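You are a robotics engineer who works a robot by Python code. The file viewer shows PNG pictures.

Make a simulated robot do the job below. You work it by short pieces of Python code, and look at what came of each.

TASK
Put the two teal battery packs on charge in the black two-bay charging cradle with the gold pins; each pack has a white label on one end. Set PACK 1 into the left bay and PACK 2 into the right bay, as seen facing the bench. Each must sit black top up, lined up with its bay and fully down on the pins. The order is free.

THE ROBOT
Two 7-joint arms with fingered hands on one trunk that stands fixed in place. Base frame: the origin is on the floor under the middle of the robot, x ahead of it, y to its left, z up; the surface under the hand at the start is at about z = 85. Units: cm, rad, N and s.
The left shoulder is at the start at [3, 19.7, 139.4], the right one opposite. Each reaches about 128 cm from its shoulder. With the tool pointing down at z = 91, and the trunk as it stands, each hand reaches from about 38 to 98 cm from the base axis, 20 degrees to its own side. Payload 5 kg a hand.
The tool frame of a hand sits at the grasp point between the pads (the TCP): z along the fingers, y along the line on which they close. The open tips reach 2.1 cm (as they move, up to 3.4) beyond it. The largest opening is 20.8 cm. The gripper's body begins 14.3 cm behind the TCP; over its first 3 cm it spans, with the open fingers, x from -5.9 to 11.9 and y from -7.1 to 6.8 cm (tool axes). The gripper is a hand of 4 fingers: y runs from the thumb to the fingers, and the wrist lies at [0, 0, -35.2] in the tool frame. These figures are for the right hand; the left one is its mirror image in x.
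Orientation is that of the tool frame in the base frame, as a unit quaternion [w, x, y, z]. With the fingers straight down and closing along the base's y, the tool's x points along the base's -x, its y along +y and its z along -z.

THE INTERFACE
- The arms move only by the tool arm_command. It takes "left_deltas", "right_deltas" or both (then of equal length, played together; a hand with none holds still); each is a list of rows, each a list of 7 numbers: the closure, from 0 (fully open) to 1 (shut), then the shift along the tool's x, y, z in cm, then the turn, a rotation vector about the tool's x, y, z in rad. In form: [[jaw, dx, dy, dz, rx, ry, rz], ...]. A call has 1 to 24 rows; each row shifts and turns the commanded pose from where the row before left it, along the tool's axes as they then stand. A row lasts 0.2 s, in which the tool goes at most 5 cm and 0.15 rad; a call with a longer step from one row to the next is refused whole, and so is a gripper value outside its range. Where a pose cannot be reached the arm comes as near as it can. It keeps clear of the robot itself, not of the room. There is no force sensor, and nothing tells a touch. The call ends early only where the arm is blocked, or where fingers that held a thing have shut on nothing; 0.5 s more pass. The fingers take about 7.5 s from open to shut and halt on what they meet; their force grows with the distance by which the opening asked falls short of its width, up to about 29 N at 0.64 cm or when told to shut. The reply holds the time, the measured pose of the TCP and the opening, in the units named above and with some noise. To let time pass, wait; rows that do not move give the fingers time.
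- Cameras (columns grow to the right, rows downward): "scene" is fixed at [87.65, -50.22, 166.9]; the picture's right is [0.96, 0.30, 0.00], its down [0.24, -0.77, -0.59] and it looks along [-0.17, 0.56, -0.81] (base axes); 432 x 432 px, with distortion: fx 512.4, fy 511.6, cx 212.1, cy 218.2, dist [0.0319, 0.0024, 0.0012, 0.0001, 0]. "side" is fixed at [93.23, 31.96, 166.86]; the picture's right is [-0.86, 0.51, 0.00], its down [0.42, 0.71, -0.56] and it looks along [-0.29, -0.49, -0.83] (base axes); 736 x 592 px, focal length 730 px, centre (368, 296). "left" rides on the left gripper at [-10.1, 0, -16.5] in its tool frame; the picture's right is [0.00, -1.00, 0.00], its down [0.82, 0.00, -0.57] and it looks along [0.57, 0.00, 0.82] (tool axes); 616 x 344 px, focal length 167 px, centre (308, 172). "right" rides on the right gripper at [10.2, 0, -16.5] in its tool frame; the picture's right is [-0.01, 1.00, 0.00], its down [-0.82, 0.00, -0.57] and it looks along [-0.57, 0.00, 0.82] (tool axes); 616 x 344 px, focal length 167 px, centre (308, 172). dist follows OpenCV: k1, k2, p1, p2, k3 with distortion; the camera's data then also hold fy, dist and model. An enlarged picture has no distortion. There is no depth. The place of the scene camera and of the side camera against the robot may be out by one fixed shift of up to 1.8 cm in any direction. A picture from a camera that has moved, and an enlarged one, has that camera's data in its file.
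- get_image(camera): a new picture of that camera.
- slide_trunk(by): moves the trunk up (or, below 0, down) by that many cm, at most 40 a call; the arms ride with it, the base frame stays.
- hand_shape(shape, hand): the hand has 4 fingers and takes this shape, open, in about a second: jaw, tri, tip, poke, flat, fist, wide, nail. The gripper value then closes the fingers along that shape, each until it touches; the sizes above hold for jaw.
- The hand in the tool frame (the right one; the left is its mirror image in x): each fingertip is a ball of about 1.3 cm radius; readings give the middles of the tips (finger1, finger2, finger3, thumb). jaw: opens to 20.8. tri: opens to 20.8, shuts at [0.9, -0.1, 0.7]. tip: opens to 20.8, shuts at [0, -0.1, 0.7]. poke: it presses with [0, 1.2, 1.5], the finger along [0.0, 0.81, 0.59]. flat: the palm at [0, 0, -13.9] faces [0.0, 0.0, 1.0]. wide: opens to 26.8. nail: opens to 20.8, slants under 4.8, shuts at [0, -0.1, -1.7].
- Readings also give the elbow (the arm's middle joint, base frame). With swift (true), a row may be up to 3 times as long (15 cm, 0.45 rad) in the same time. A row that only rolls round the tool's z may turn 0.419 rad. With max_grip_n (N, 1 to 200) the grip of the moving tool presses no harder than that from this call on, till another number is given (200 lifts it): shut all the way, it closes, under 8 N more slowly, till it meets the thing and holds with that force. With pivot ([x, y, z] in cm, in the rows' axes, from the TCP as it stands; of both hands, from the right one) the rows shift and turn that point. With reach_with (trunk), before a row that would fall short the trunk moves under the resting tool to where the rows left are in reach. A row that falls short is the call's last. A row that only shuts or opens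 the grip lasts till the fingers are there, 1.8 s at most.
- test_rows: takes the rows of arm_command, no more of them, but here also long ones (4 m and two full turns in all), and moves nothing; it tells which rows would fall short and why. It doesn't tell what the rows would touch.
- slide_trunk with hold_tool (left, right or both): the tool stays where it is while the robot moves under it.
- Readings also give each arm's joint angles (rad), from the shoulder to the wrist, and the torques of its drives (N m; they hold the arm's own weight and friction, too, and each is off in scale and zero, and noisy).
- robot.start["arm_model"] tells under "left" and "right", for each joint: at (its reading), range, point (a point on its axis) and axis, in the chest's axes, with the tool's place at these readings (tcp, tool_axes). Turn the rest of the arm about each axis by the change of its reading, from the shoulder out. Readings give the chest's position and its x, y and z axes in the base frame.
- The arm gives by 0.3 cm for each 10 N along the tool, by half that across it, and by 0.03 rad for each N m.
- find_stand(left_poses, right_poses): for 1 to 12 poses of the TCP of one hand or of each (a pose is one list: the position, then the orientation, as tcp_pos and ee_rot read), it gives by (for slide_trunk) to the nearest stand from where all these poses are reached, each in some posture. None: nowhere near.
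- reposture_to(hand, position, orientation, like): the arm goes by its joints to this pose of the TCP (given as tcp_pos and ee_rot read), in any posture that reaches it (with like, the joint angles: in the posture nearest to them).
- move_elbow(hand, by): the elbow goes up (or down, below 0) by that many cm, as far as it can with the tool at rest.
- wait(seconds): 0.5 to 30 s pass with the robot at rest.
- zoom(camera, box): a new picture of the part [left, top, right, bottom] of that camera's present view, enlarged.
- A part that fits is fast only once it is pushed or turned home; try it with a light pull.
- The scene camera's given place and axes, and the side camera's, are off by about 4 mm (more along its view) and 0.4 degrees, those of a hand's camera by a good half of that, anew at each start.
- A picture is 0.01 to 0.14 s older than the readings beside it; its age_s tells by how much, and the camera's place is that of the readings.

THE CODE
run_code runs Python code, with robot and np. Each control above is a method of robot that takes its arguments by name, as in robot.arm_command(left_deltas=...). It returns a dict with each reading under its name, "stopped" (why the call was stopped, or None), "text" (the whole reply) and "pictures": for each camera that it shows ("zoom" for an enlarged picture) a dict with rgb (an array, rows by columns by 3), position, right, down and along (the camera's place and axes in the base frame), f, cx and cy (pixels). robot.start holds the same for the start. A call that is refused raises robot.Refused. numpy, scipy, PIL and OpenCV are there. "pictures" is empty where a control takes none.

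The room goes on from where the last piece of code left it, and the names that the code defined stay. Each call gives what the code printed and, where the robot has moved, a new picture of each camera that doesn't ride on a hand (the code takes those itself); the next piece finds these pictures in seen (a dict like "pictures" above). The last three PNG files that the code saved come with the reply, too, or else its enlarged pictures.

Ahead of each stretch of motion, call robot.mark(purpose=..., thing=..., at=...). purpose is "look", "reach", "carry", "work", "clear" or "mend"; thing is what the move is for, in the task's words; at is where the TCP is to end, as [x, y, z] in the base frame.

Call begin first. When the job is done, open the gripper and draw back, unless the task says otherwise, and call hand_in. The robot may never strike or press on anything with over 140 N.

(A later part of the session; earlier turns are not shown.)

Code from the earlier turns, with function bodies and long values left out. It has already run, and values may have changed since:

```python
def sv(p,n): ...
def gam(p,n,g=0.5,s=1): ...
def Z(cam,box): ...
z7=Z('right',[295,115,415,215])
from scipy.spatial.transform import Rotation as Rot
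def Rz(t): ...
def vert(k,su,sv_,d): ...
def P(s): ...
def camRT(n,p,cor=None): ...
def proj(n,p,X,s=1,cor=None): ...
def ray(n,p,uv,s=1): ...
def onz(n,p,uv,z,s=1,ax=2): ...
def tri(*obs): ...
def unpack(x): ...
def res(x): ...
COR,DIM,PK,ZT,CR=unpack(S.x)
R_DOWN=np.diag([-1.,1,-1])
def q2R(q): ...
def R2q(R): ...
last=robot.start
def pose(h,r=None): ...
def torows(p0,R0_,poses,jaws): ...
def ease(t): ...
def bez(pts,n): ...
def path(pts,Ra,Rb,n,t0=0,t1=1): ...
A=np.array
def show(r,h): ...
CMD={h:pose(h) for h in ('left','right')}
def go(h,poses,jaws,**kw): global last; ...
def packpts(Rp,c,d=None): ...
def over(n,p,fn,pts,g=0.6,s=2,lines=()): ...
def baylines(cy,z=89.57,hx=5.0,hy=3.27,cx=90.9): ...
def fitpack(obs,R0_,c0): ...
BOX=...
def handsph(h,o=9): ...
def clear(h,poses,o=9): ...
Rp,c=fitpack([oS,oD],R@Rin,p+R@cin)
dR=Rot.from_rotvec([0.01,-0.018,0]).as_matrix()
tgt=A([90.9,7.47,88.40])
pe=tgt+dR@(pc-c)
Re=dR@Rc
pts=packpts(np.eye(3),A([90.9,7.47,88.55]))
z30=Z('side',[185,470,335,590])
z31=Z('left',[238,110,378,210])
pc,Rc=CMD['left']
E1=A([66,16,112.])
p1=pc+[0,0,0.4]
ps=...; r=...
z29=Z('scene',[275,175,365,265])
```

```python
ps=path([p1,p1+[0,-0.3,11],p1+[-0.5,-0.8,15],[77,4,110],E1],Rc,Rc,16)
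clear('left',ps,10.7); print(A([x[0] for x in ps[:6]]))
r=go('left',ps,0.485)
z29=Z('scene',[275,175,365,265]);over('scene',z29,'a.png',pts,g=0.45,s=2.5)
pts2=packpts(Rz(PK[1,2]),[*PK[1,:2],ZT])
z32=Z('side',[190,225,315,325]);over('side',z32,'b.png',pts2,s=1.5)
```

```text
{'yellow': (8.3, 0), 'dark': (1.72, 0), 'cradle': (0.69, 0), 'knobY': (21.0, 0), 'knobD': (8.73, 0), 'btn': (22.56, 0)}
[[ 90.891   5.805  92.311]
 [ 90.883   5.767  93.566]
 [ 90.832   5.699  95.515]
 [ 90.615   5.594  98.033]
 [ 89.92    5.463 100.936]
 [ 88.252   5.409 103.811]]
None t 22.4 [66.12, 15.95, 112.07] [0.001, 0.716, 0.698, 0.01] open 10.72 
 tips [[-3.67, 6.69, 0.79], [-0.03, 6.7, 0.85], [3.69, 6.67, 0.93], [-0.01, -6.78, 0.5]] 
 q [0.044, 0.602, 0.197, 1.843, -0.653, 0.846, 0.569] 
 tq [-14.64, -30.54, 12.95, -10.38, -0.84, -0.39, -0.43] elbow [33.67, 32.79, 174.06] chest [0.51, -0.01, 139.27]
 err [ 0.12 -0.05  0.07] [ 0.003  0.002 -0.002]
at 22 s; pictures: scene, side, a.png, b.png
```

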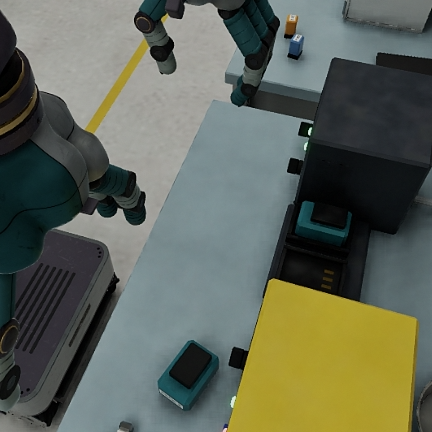

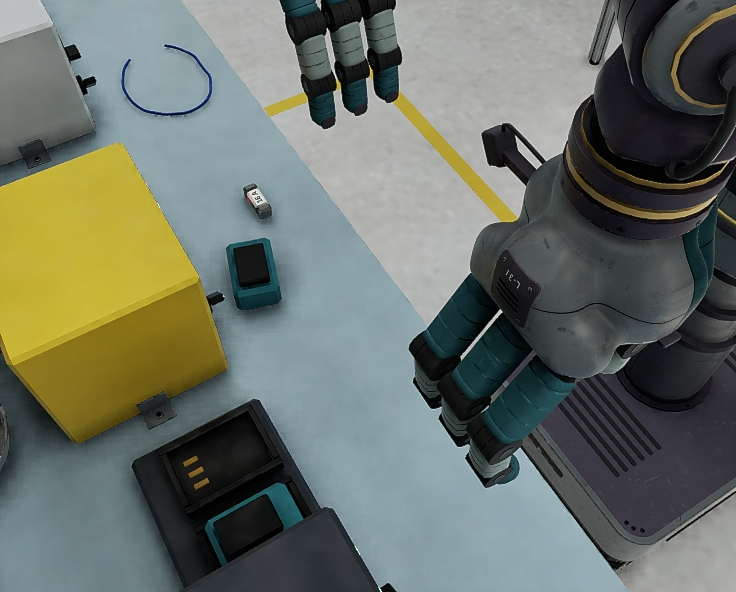

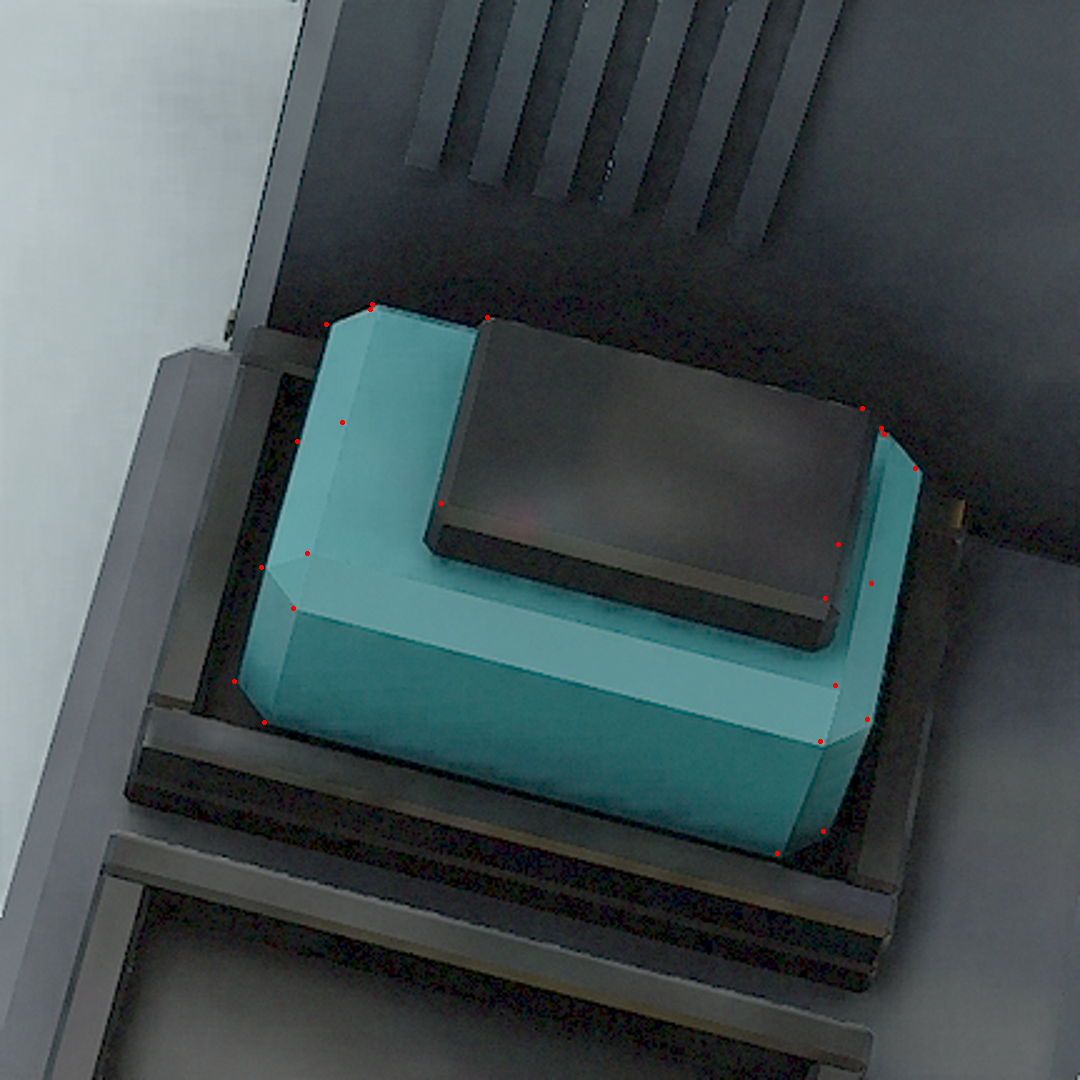

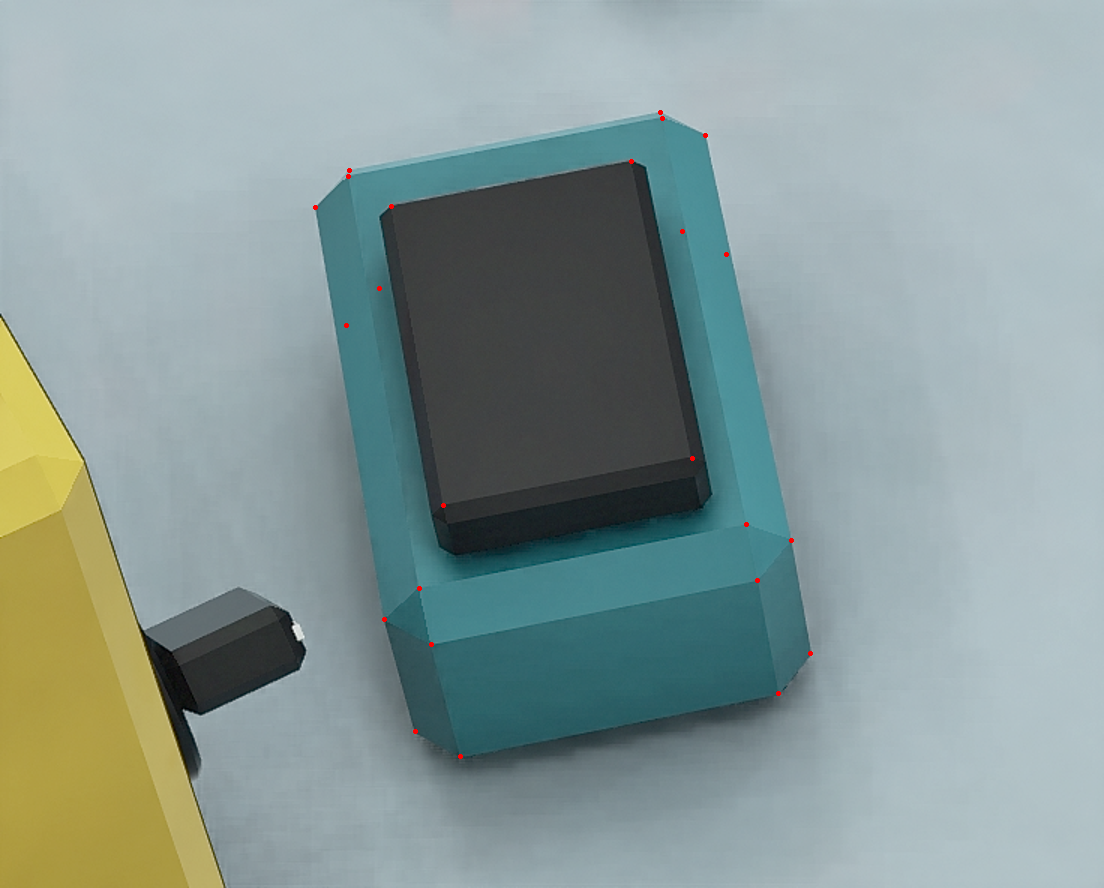

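```python
print([onz('right',z7,uv,82.0,2,0) for uv in [(449,348),(460,342),(509,366),(498,376)]])
RG2=Rz(PK[1,2]-np.pi/2)@R_DOWN
G2d=A([PK[1,0],PK[1,1],88.2])+1.55*RG2[:,0]+0.05*RG2[:,1]
G2=G2d+[0,0,6.0]+2.0*RG2[:,0]
p0,Ra=CMD['right']; print(p0,pose('right')[0])
psA=path([p0,[69,-25.5,108],G2+[-0.8,0,6],G2],Ra,RG2,19,0,0.8)
psB=path([G2,G2+[0,0,-4],G2d+0.8*RG2[:,0]+[0,0,0.6],G2d],RG2,RG2,7)
clear('right',psA,14);clear('right',psB,10.6)
print(robot.test_rows(right_deltas=torows(p0,Ra,psA+psB[2::2],.48))['text'])
```

```text
[array([ 82.   , -22.603,  89.715]), array([ 82.   , -22.047,  89.209]), array([ 82.   , -20.118,  91.194]), array([ 82.   , -20.716,  91.983])]
[ 64.26 -29.71 117.36] [ 64.27 -29.68 117.39]
{'yellow': (3.01, 18), 'dark': (23.62, 18), 'cradle': (8.55, 18), 'knobY': (2.93, 18), 'knobD': (26.38, 18), 'btn': (9.67, 18)}
{'yellow': (1.27, 6), 'dark': (25.31, 2), 'cradle': (7.1, 6), 'knobY': (0.54, 6), 'knobD': (28.08, 2), 'btn': (5.4, 6)}
every row is in reach
right fingertips at the last pose, as now bent (base frame): [[74.7, -11.9, 87.5], [78.3, -13.0, 87.5], [81.8, -14.1, 87.5], [71.2, -35.4, 87.8]]
at 22 s; pictures: scene, side
```

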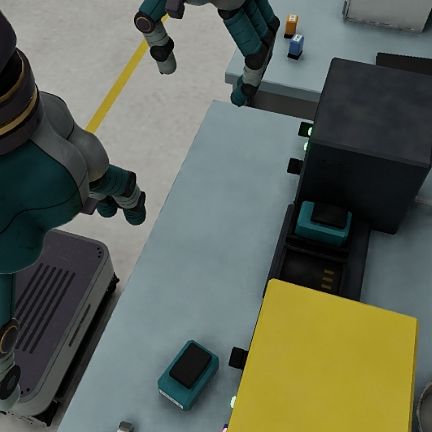

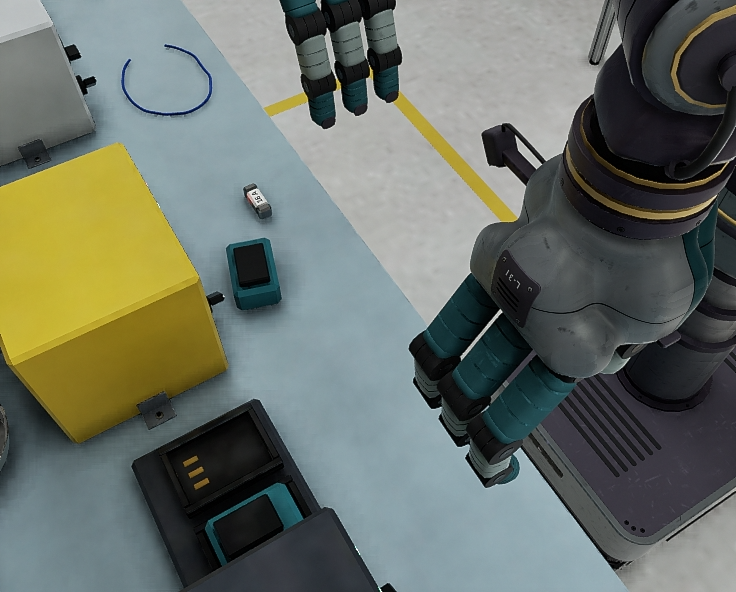

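```python
robot.mark(purpose='reach',thing='PACK 2',at=G2d.tolist())
r=go('right',psA,np.minimum(0.485,np.arange(1,20)*0.028))
p,R=pose('right')
z33=Z('right',[190,95,450,245]);over('right',z33,'a.png',np.r_[pts2,p+A(last['right_fingertips'])@R.T,[[81.89,-20.68,91.05]]])
```

```text
None t 27.3 [72.74, -23.46, 94.16] [-0.001, 0.151, 0.989, 0.0] open 10.61 
 tips [[3.71, 6.65, 0.81], [0.07, 6.62, 0.84], [-3.72, 6.74, 0.86], [-0.02, -6.88, 0.63]] 
 q [-0.042, 0.925, -0.199, 1.609, -0.333, 0.614, -1.073] 
 tq [-20.92, -51.55, 2.63, -13.34, 0.07, 0.08, -0.07] elbow [43.7, -27.45, 163.55] chest [0.59, 0.12, 139.29]
 err [-0.179  0.299 -0.04 ] [ 0.     0.002 -0.   ]
at 27 s; pictures: scene, side, a.png
```

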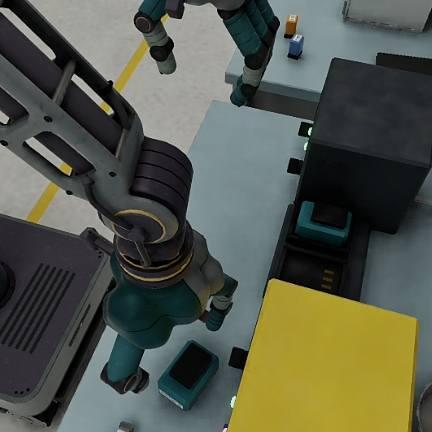

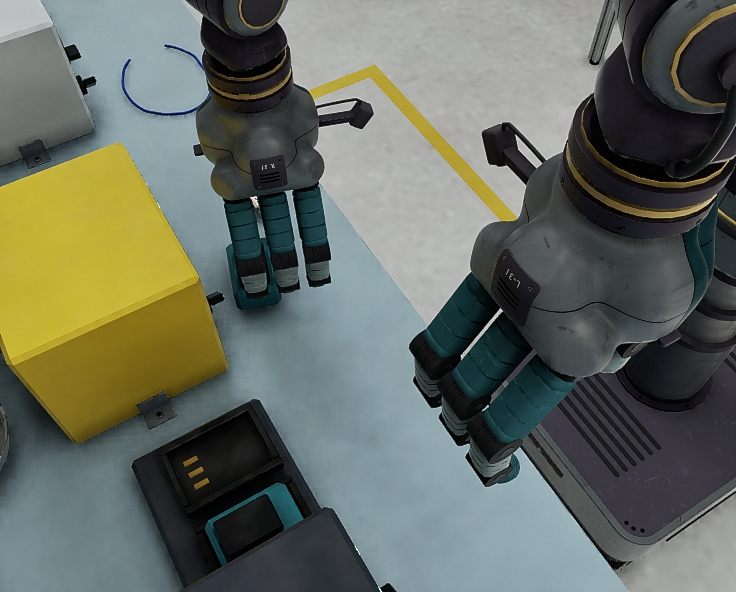

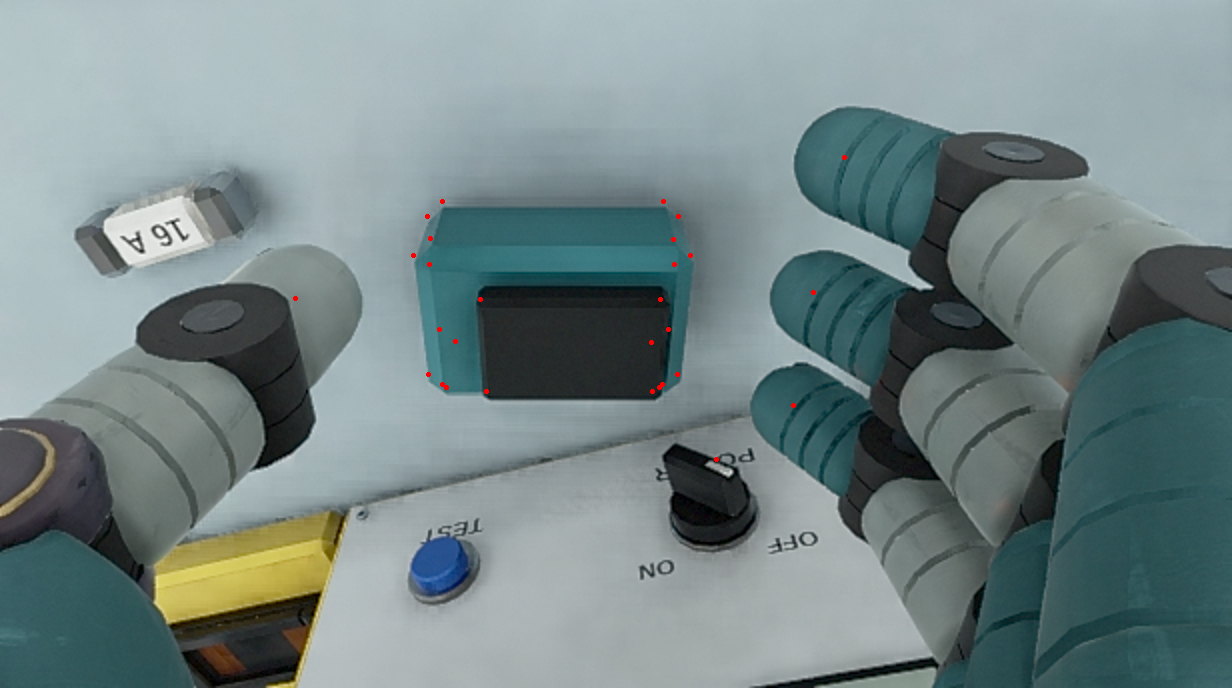

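```python
e=p-G2
G2c=G2d-A([e[0],e[1],0])-0.18*RG2[:,0]; G2c[2]=88.35
psB=path([G2,G2+[0,-0.2,-4],G2c+0.9*RG2[:,0]+[0,0,0.6],G2c],RG2,RG2,8)
r=go('right',psB,0.485)
p,R=pose('right')
if r['stopped'] is None and np.linalg.norm(p-G2c-e)<0.4:
    r=go('right',[(G2c,RG2)],0.64,max_grip_n=20)
p,R=pose('right')
z34=Z('right',[200,100,440,240]);over('right',z34,'a.png',np.r_[pts2,p+A(last['right_fingertips'])@R.T,[[81.89,-20.68,91.05]]])
z35=Z('scene',[160,290,270,400]);over('scene',z35,'b.png',pts2,s=2)
```

```text
None t 29.1 [75.08, -24.52, 88.53] [-0.004, 0.151, 0.989, 0.0] open 10.62 
 tips [[3.71, 6.65, 0.81], [0.07, 6.62, 0.84], [-3.72, 6.74, 0.86], [-0.02, -6.88, 0.63]] 
 q [0.002, 1.044, -0.201, 1.489, -0.309, 0.606, -1.117] 
 tq [-24.89, -55.78, 1.24, -14.25, 0.03, -0.08, -0.22] elbow [46.15, -27.66, 158.24] chest [0.57, -0.04, 139.18]
 err [-0.099  0.188  0.18 ] [ 0.001  0.008 -0.   ]
None t 30.4 [75.06, -24.52, 88.54] [-0.002, 0.15, 0.989, 0.002] open 8.14 
 tips [[3.7, 4.54, 0.72], [0.03, 5.68, 0.75], [-3.63, 5.56, 0.73], [0.05, -5.7, 0.57]] 
 q [0.003, 1.042, -0.201, 1.496, -0.309, 0.597, -1.117] 
 tq [-24.11, -54.73, 1.52, -14.87, 0.21, -0.24, 0.07] elbow [46.61, -27.64, 158.14] chest [0.56, -0.05, 139.18]
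 err [-0.119  0.188  0.19 ] [0.005 0.003 0.002]
at 30 s; pictures: scene, side, a.png, b.png
```

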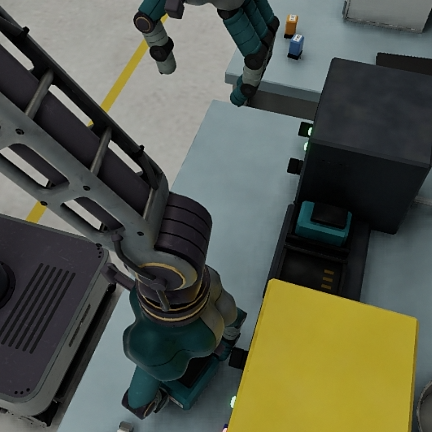

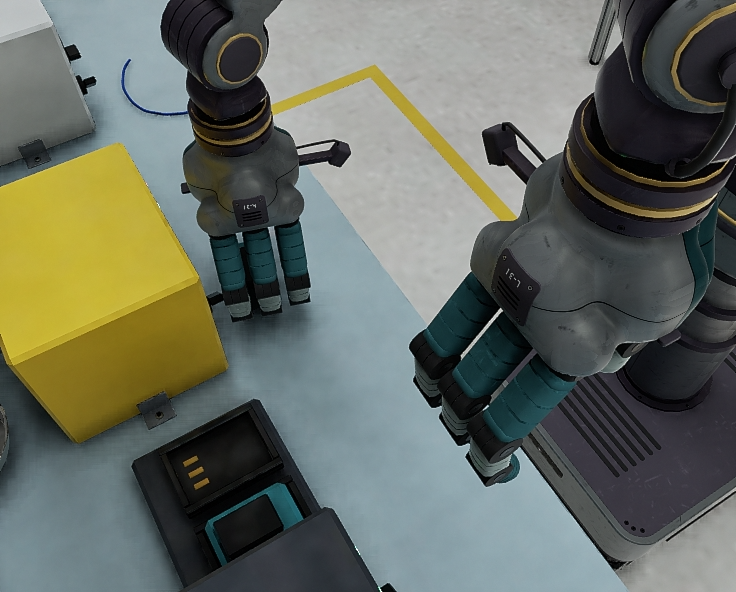

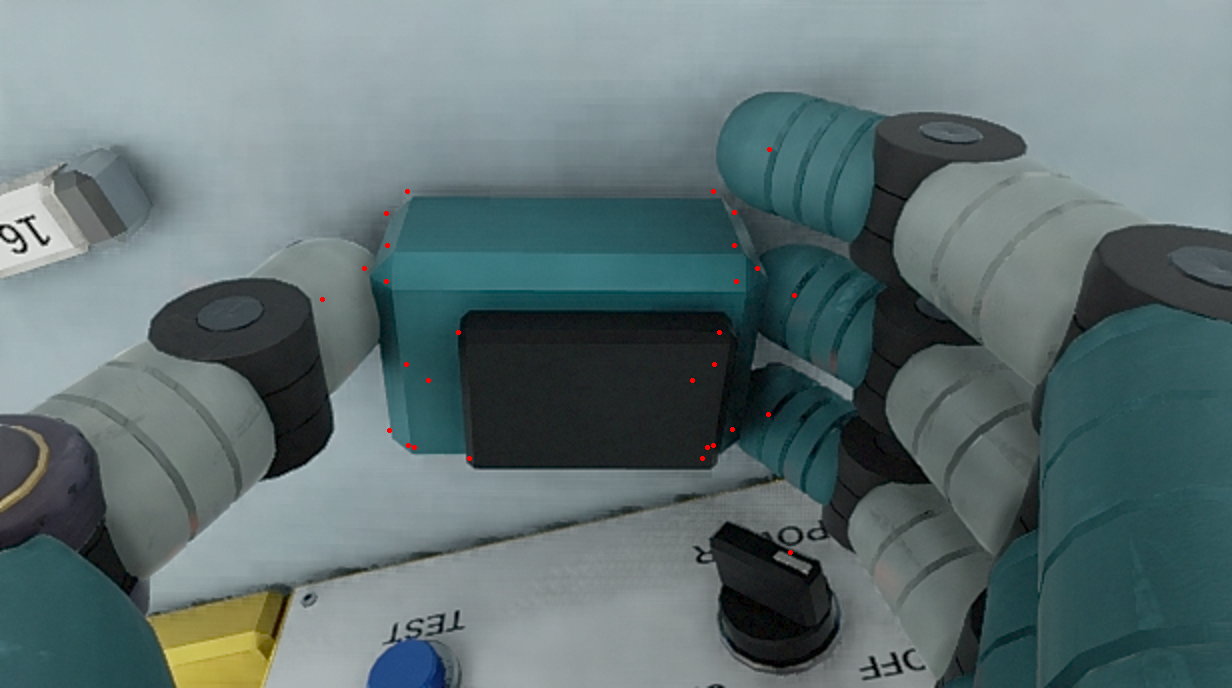

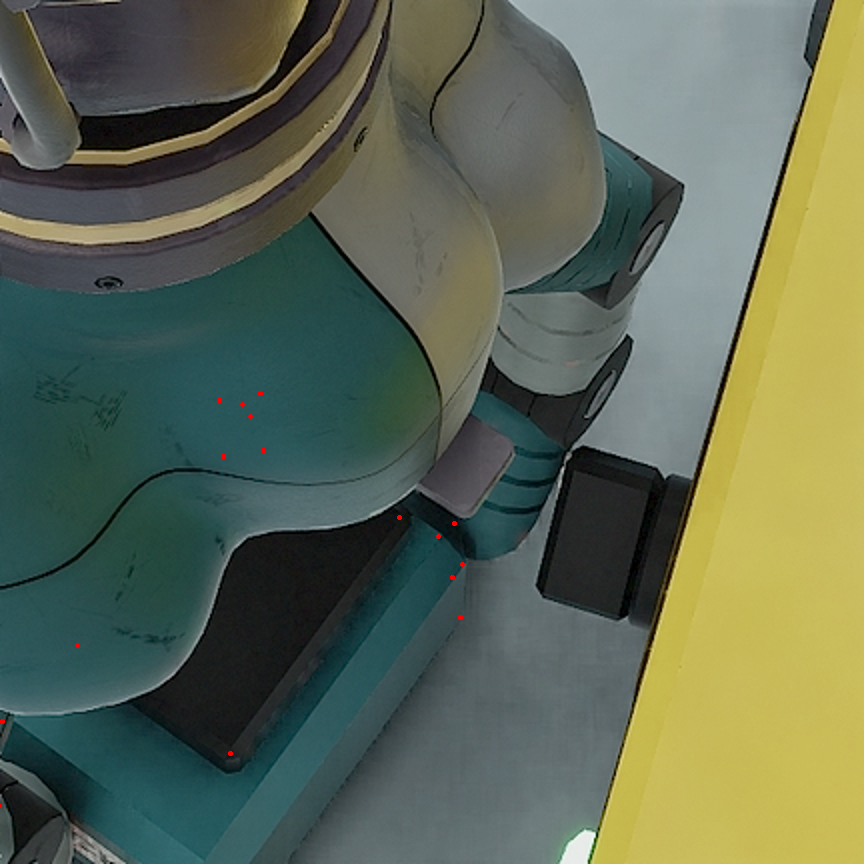

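```python
oR=('right',z34,2,P('sl-+ 412 197;sl++ 719 198;su-+ 392 252;su++ 740 253;t-+ 392 290;t++ 742 291;eu-+ 370 276;eu++ 765 277;eu-- 393 438;su-- 412 453;eu+- 738 439;c-+ 466 343;c++ 726 344'))
Rp,c=fitpack([oR],Rz(PK[1,2]),A([*PK[1,:2],ZT]))
Rin=R.T@Rp;cin=R.T@(c-p);print(cin)
yaw=Rot.from_matrix(Rp).as_euler('ZYX')[0]
RB2=Rz(-yaw)@RG2
B2=A([90.9,-2.6,88.55])-RB2@cin-(p-G2c);print(B2)
H2=B2+[0,0,2.3]
ps=path([G2c,G2c+[-3,1,9],[71,-13,97],[73,-1,96.5],[82,-2.5,96.5],H2],RG2,RB2,24,0.2,0.85)
clear('right',ps,8.8);print(np.abs(A(torows(*CMD['right'],ps,.64))).max(0))
pl,Rl=pose('left');SL=handsph('left',10.7);XL=pl+SL[:,:3]@Rl.T;SR=handsph('right',8.8)
BOX['pack1']=((86.4,4.45,88.5),(95.5,10.5,93.9))
def bd(X,n): lo,hi=BOX[n]; return np.linalg.norm(np.maximum(0,np.maximum(A(lo)-X,X-A(hi))),axis=1)
for pp,RR in ps:
    X=pp+SR[:,:3]@RR.T; PP=packpts(RR@Rin,pp+RR@cin)
    print(pp,'lh %.1f'%(np.linalg.norm(X[:,None]-XL[None],axis=2)-SR[:,3,None]-SL[None,:,3]).min(),*['%s %.1f/%.1f'%(n,(bd(X,n)-SR[:,3]).min(),bd(PP,n).min()) for n in('yellow','knobY','pack1','cradle')])
print(robot.test_rows(right_deltas=torows(*CMD['right'],ps,.64))['text'])
```

```text
fit rms 1.33 c [ 76.398 -24.81   85.009] ypr [1.257 0.007 0.006]
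[-1.38   0.108  3.525]
[90.896 -1.409 91.885]
{'yellow': (1.25, 0), 'dark': (4.97, 23), 'cradle': (2.49, 23), 'knobY': (0.19, 0), 'knobD': (11.91, 14), 'btn': (5.4, 0)}
[0.64  0.99  2.331 1.198 0.    0.    0.121]
[ 75.116 -24.685  88.538] lh 27.7 yellow 1.3/4.2 knobY 0.2/1.3 pack1 19.1/26.6 cradle 8.3/14.7
[ 74.933 -24.598  89.077] lh 27.5 yellow 1.4/4.4 knobY 0.3/1.5 pack1 19.1/26.6 cradle 8.5/14.7
[ 74.639 -24.386  89.919] lh 27.0 yellow 1.7/4.6 knobY 0.6/1.7 pack1 19.0/26.5 cradle 8.8/14.6
[ 74.251 -23.951  90.996] lh 26.0 yellow 2.1/5.0 knobY 1.0/2.1 pack1 18.8/26.1 cradle 9.0/14.3
[ 73.803 -23.174  92.194] lh 24.7 yellow 2.6/5.5 knobY 1.6/2.6 pack1 18.4/25.5 cradle 9.0/13.7
[ 73.36  -21.972  93.364] lh 23.1 yellow 2.9/5.9 knobY 2.5/3.0 pack1 17.7/24.6 cradle 8.8/12.9
[ 73.    -20.355  94.373] lh 21.2 yellow 3.3/6.1 knobY 3.6/3.6 pack1 16.9/23.4 cradle 8.4/11.9
[ 72.788 -18.408  95.163] lh 19.2 yellow 3.6/6.2 knobY 5.0/4.6 pack1 15.8/21.9 cradle 7.9/10.7
[ 72.769 -16.233  95.738] lh 17.2 yellow 3.9/6.1 knobY 6.5/5.8 pack1 14.5/20.2 cradle 7.3/9.5
[ 72.982 -13.923  96.127] lh 15.3 yellow 4.4/5.9 knobY 7.9/7.2 pack1 12.8/18.1 cradle 6.8/8.2
[ 73.474 -11.565  96.36 ] lh 13.3 yellow 5.1/5.9 knobY 9.3/8.2 pack1 11.0/15.9 cradle 6.3/6.9
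[74.295 -9.254 96.463] lh 11.0 yellow 5.6/6.2 knobY 10.7/9.1 pack1 8.9/13.6 cradle 5.5/5.7
[75.493 -7.114 96.455] lh 7.8 yellow 6.3/6.6 knobY 11.9/10.0 pack1 6.5/11.2 cradle 5.0/4.6
[77.076 -5.29  96.356] lh 4.7 yellow 7.0/7.1 knobY 12.9/10.9 pack1 4.1/8.8 cradle 4.7/3.9
[78.963 -3.9   96.182] lh 2.5 yellow 7.5/7.6 knobY 13.5/11.7 pack1 2.3/6.8 cradle 4.5/3.6
[80.992 -2.96  95.955] lh 2.3 yellow 7.8/8.0 knobY 13.9/12.2 pack1 1.5/5.2 cradle 4.3/3.4
[83.007 -2.38  95.693] lh 3.7 yellow 7.8/8.1 knobY 14.2/12.7 pack1 1.2/4.6 cradle 4.0/3.1
[84.899 -2.038 95.41 ] lh 5.6 yellow 7.5/8.1 knobY 14.6/13.1 pack1 1.1/4.6 cradle 3.7/2.8
[86.6   -1.831 95.12 ] lh 7.5 yellow 7.3/8.1 knobY 15.1/13.5 pack1 1.1/4.6 cradle 3.4/2.5
[88.066 -1.691 94.837] lh 8.5 yellow 7.2/8.1 knobY 15.8/13.7 pack1 1.1/4.5 cradle 3.1/2.3
[89.259 -1.582 94.581] lh 9.2 yellow 7.3/8.2 knobY 16.4/13.9 pack1 1.0/4.4 cradle 2.9/2.0
[90.149 -1.494 94.373] lh 9.7 yellow 7.4/8.3 knobY 16.9/14.0 pack1 0.9/4.3 cradle 2.7/1.8
[90.704 -1.432 94.234] lh 10.1 yellow 7.5/8.4 knobY 16.9/14.1 pack1 1.0/4.3 cradle 2.5/1.7
[90.896 -1.409 94.185] lh 10.2 yellow 7.5/8.4 knobY 16.9/14.2 pack1 1.0/4.2 cradle 2.5/1.6
every row is in reach
right fingertips at the last pose, as now bent (base frame): [[95.3, 2.6, 93.7], [96.5, -1.1, 93.6], [96.5, -4.8, 93.6], [85.2, -1.2, 93.9]]
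at 30 s; pictures: scene, side
```

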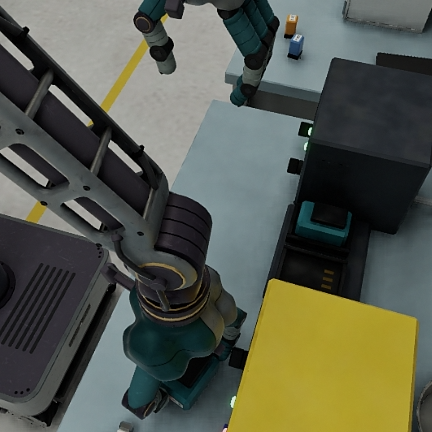

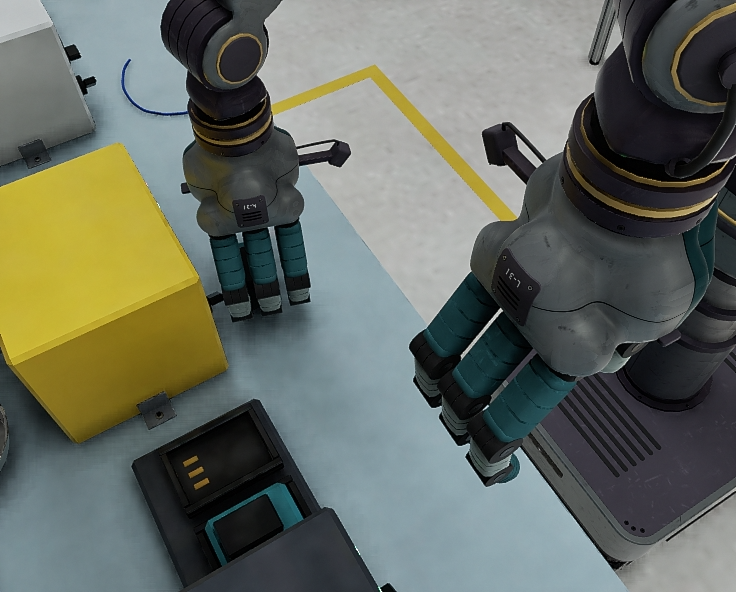

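```python
ps=path([G2c,G2c+[-3.5,1.2,9],[71.5,-14,97],[73.5,-4,96.5],[83,-5.5,96.5],H2],RG2,RB2,24,0.2,0.85)
clear('right',ps,8.8)
dl=min((np.linalg.norm((pp+SR[:,:3]@RR.T)[:,None]-XL[None],axis=2)-SR[:,3,None]-SL[None,:,3]).min() for pp,RR in ps)
dy=min((bd(pp+SR[:,:3]@RR.T,'yellow')-SR[:,3]).min() for pp,RR in ps[3:]);print(dl,dy)
if dl>3 and dy>1.8:
    robot.mark(purpose='carry',thing='PACK 2',at=B2.tolist())
    r=go('right',ps,0.64)
    p,R=pose('right')
    pts=packpts(R@Rin,p+R@cin)
    z36=Z('right',[238,110,378,210]);over('right',z36,'a.png',pts,g=0.45,lines=baylines(-2.52))
    z37=Z('scene',[265,210,355,300]);over('scene',z37,'b.png',pts,g=0.45,s=2.5,lines=baylines(-2.52))
    z38=Z('side',[150,390,300,510]);over('side',z38,'c.png',pts,g=0.5,s=1.5,lines=baylines(-2.52))
    print(p+R@cin,Rot.from_matrix(R@Rin).as_euler('ZYX'))
```

```text
{'yellow': (1.26, 0), 'dark': (4.97, 23), 'cradle': (2.49, 23), 'knobY': (0.2, 0), 'knobD': (12.29, 23), 'btn': (5.4, 0), 'pack1': (1.05, 23)}
4.315012146156664 2.172019627762725
stopped in row 10 (right hand): the held thing left the tool; the commanded pose is now the measured one t 32.8 [73.22, -15.39, 96.14] [0.001, 0.292, 0.956, 0.0] open 7.32 
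 tips [[3.69, 4.93, 0.83], [0.02, 5.0, 0.76], [-3.75, 4.99, 0.71], [0.01, -5.16, 0.66]] 
 q [-0.215, 0.949, -0.278, 1.609, -0.216, 0.627, -0.754] 
 tq [-20.95, -50.57, -0.6, -15.53, 0.07, 0.34, -0.06] elbow [43.61, -20.75, 165.22] chest [0.66, 0.13, 139.29]
 err [-17.676 -13.981   1.955] [-0.001 -0.001  0.967]
[ 74.432 -16.074  92.618] [ 0.965  0.01  -0.001]
at 33 s; pictures: scene, side, a.png, b.png, c.png
```

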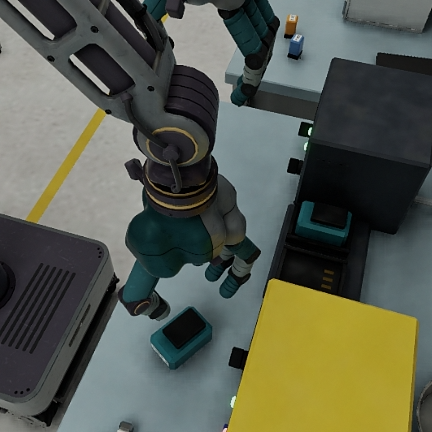

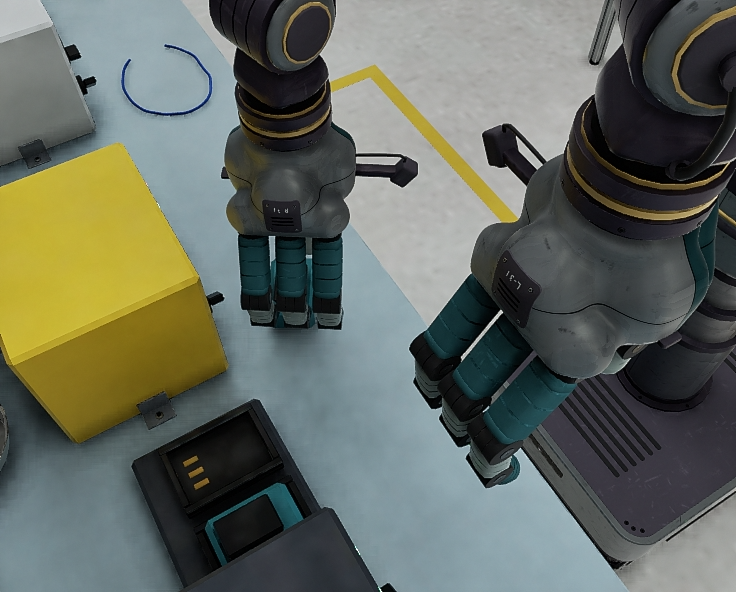

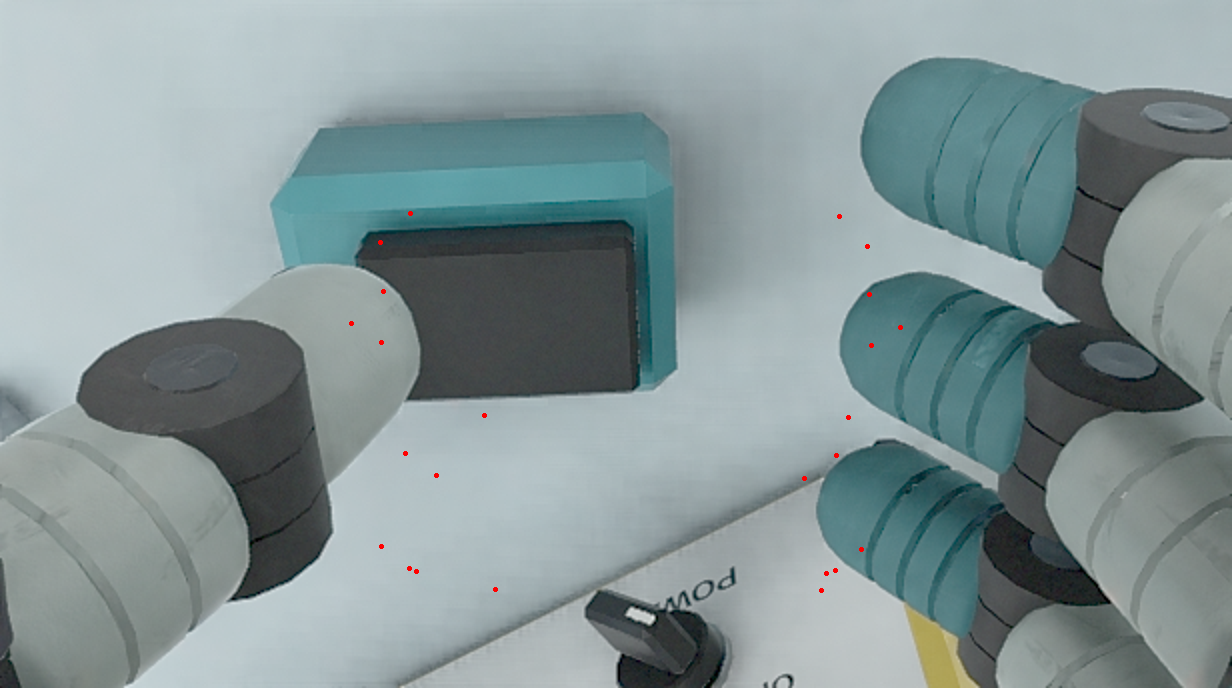

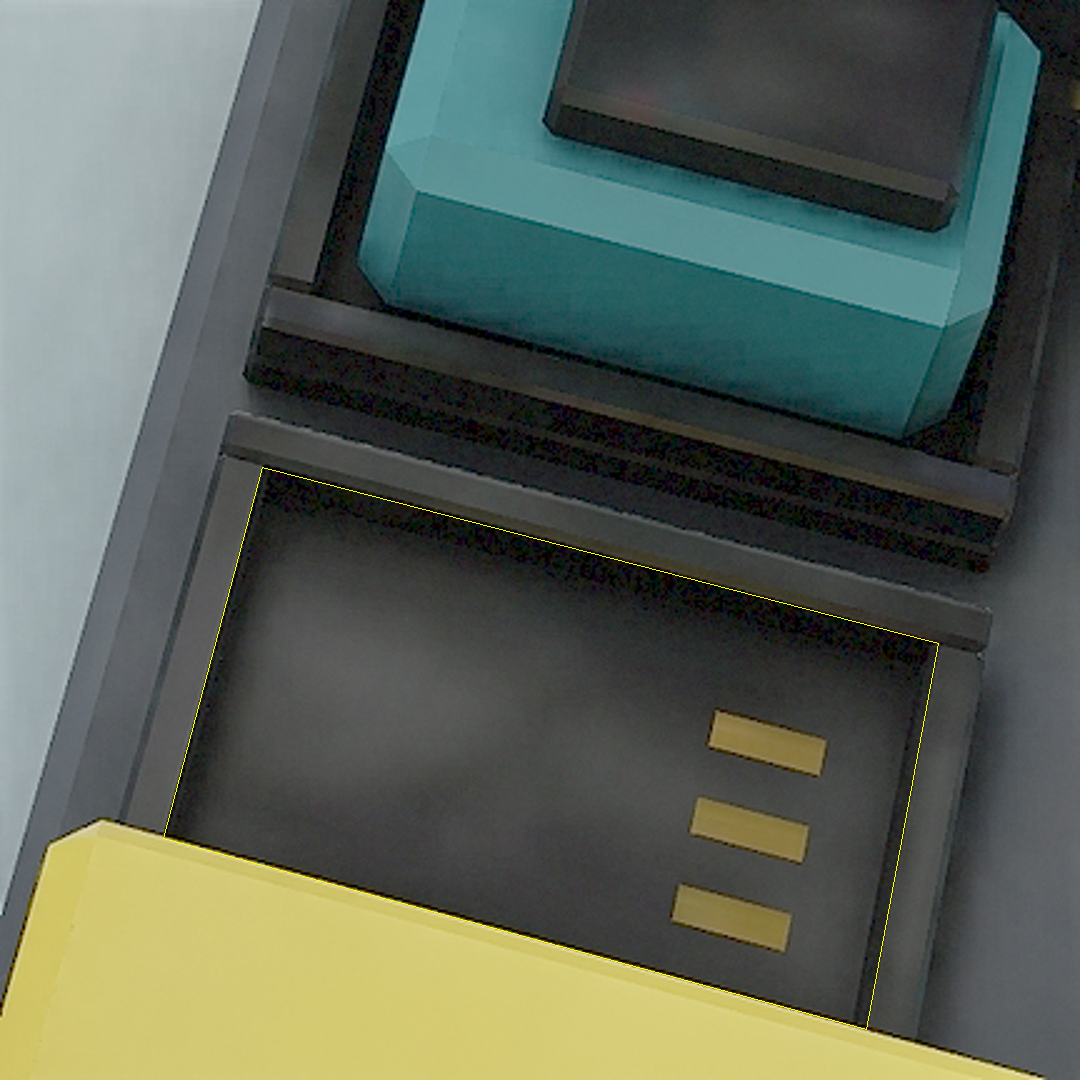

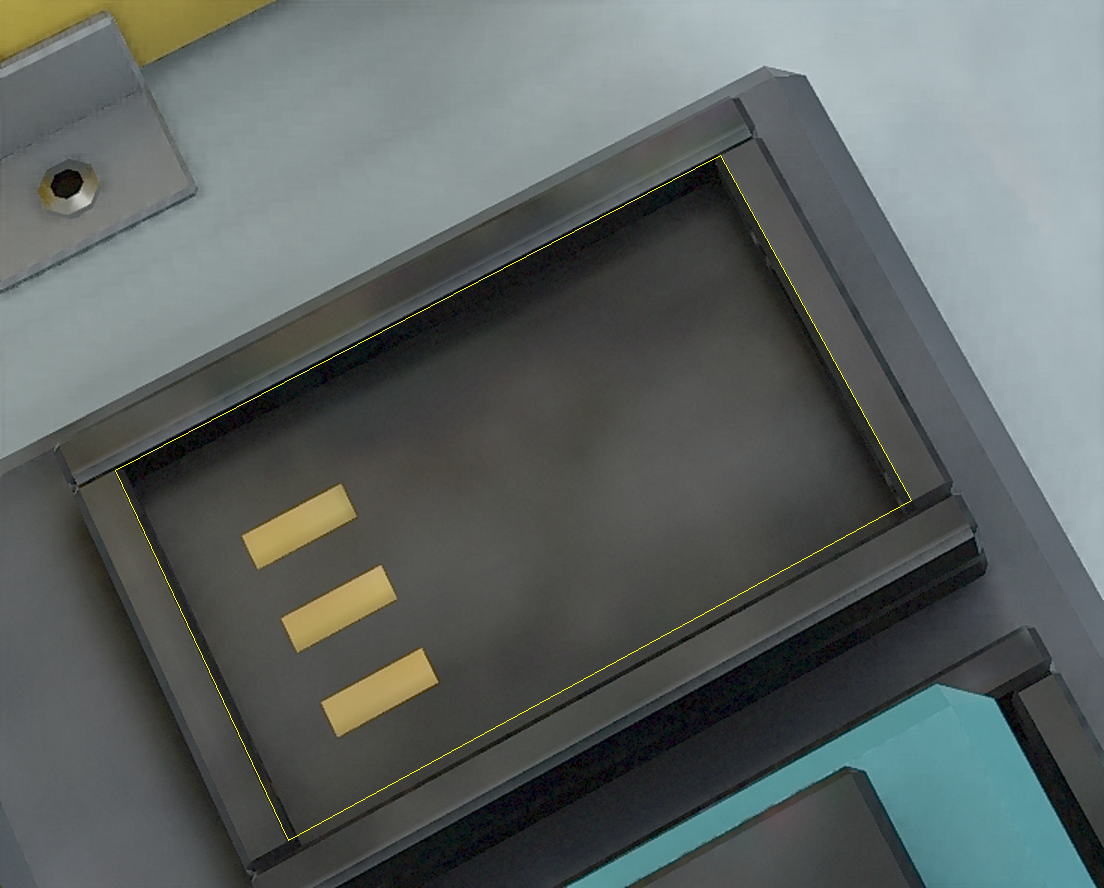

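```python
CMD['right']=pose('right')
p,R=pose('right')
oR=('right',z36,2,P('sl-+ 319 129;sl++ 642 113;su-+ 290 178;su++ 646 160;t-+ 295 215;t++ 646 197;eu-+ 271 205;eu++ 674 186;el++ 668 137;eu+- 677 369;su+- 652 389;c++ 627 247'))
Rp,c=fitpack([oR],Rz(1.0),A([73.5,-20,ZT]))
z39=Z('scene',[140,295,225,380]);over('scene',z39,'a.png',packpts(Rp,c),g=0.55,s=2.5)
z40=Z('side',[190,225,315,325]);over('side',z40,'b.png',[[81.89,-20.68,91.05]],g=0.55,s=1.5)
z41=Z('right',[170,90,450,250]);over('right',z41,'c.png',[[81.89,-20.68,91.05],[69.85,-37.19,86.48]])
```

```text
fit rms 1.02 c [ 73.413 -19.375  85.037] ypr [1.023 0.016 0.003]
at 33 s; pictures: a.png, b.png, c.png
```

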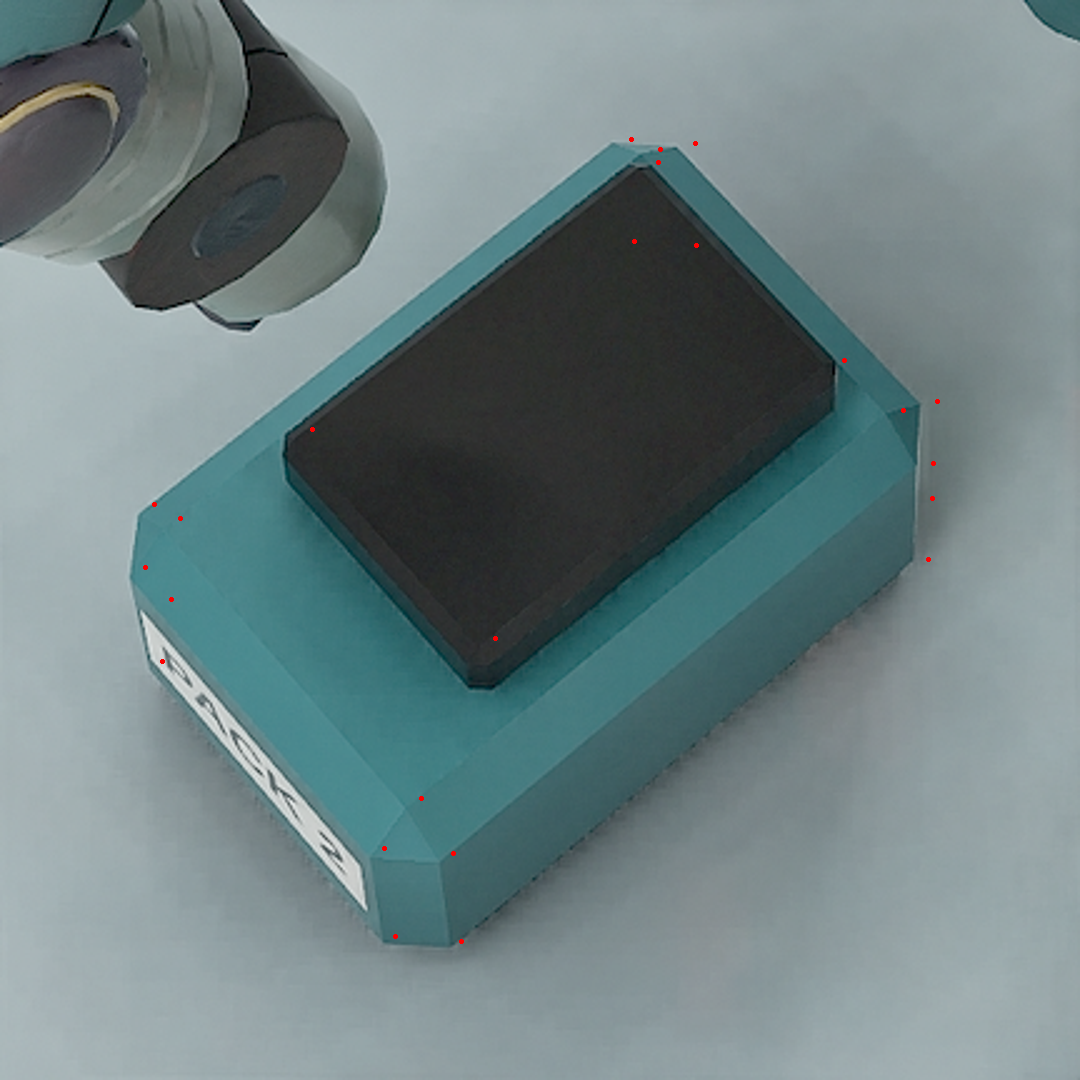

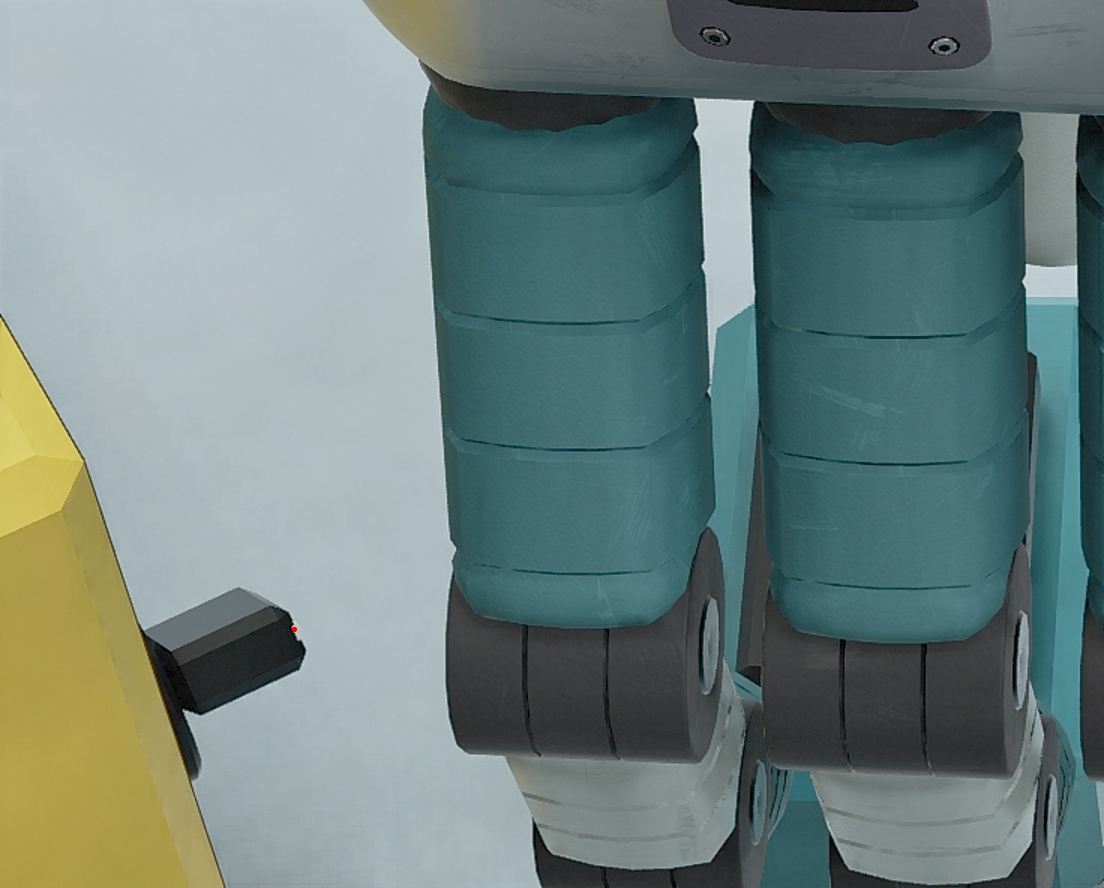

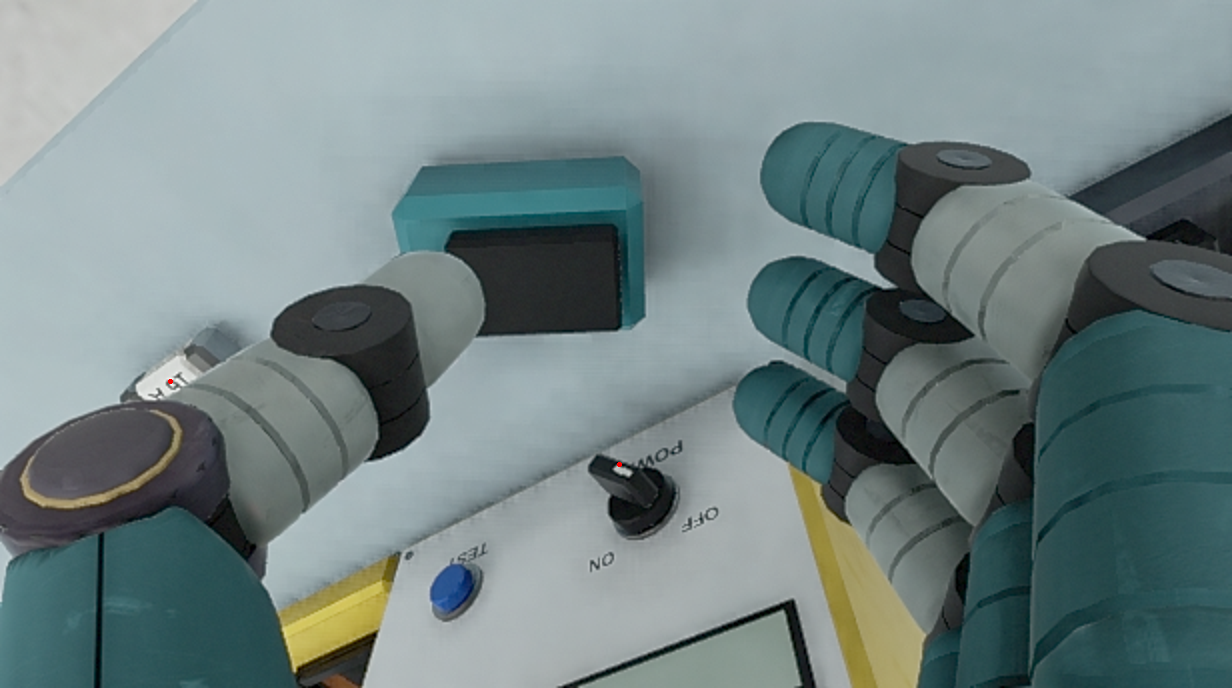

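```python
c2=c.copy();yaw2=1.023
RG3=Rz(yaw2-np.pi/2)@Rot.from_rotvec([0.022,0,0]).as_matrix()@R_DOWN
G3=A([c2[0]-0.03,c2[1],87.95])+0.05*RG3[:,1]
p0,Ra=CMD['right']
ps=path([p0,[G3[0],G3[1],95.5],[G3[0],G3[1],95],[G3[0],G3[1],93],G3],Ra,RG3,12,0,0.5)
clear('right',ps,10.8);print(A([x[0] for x in ps]),RG3[:,1])
robot.mark(purpose='mend',thing='PACK 2',at=G3.tolist())
r=go('right',ps,0.48)
p,R=pose('right')
z42=Z('right',[200,100,440,240]);over('right',z42,'a.png',np.r_[packpts(Rz(yaw2),c2),p+A(last['right_fingertips'])@R.T])
```

```text
{'yellow': (1.58, 11), 'dark': (16.98, 0), 'cradle': (4.27, 11), 'knobY': (3.31, 8), 'knobD': (19.61, 0), 'btn': (7.85, 11), 'pack1': (13.04, 0)}
[[ 73.23  -15.598  96.106]
 [ 73.257 -16.172  96.004]
 [ 73.299 -17.032  95.818]
 [ 73.348 -18.073  95.456]
 [ 73.391 -18.955  94.601]
 [ 73.405 -19.252  93.313]
 [ 73.408 -19.317  91.986]
 [ 73.408 -19.33   90.732]
 [ 73.409 -19.333  89.627]
 [ 73.409 -19.333  88.746]
 [ 73.409 -19.333  88.162]
 [ 73.409 -19.333  87.951]] [0.521 0.853 0.022]
None t 35.6 [73.32, -19.28, 88.08] [0.002, 0.271, 0.962, 0.009] open 10.69 
 tips [[3.73, 6.63, 0.85], [-0.02, 6.67, 0.82], [-3.69, 6.69, 0.82], [0.03, -6.88, 0.54]] 
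 q [-0.091, 1.047, -0.246, 1.571, -0.241, 0.524, -0.848] 
 tq [-22.47, -52.83, 0.71, -12.63, -0.03, -0.25, -0.01] elbow [46.54, -23.75, 159.42] chest [0.65, -0.0, 139.21]
 err [-0.089  0.053  0.129] [-0.003  0.003 -0.001]
at 36 s; pictures: scene, side, a.png
```

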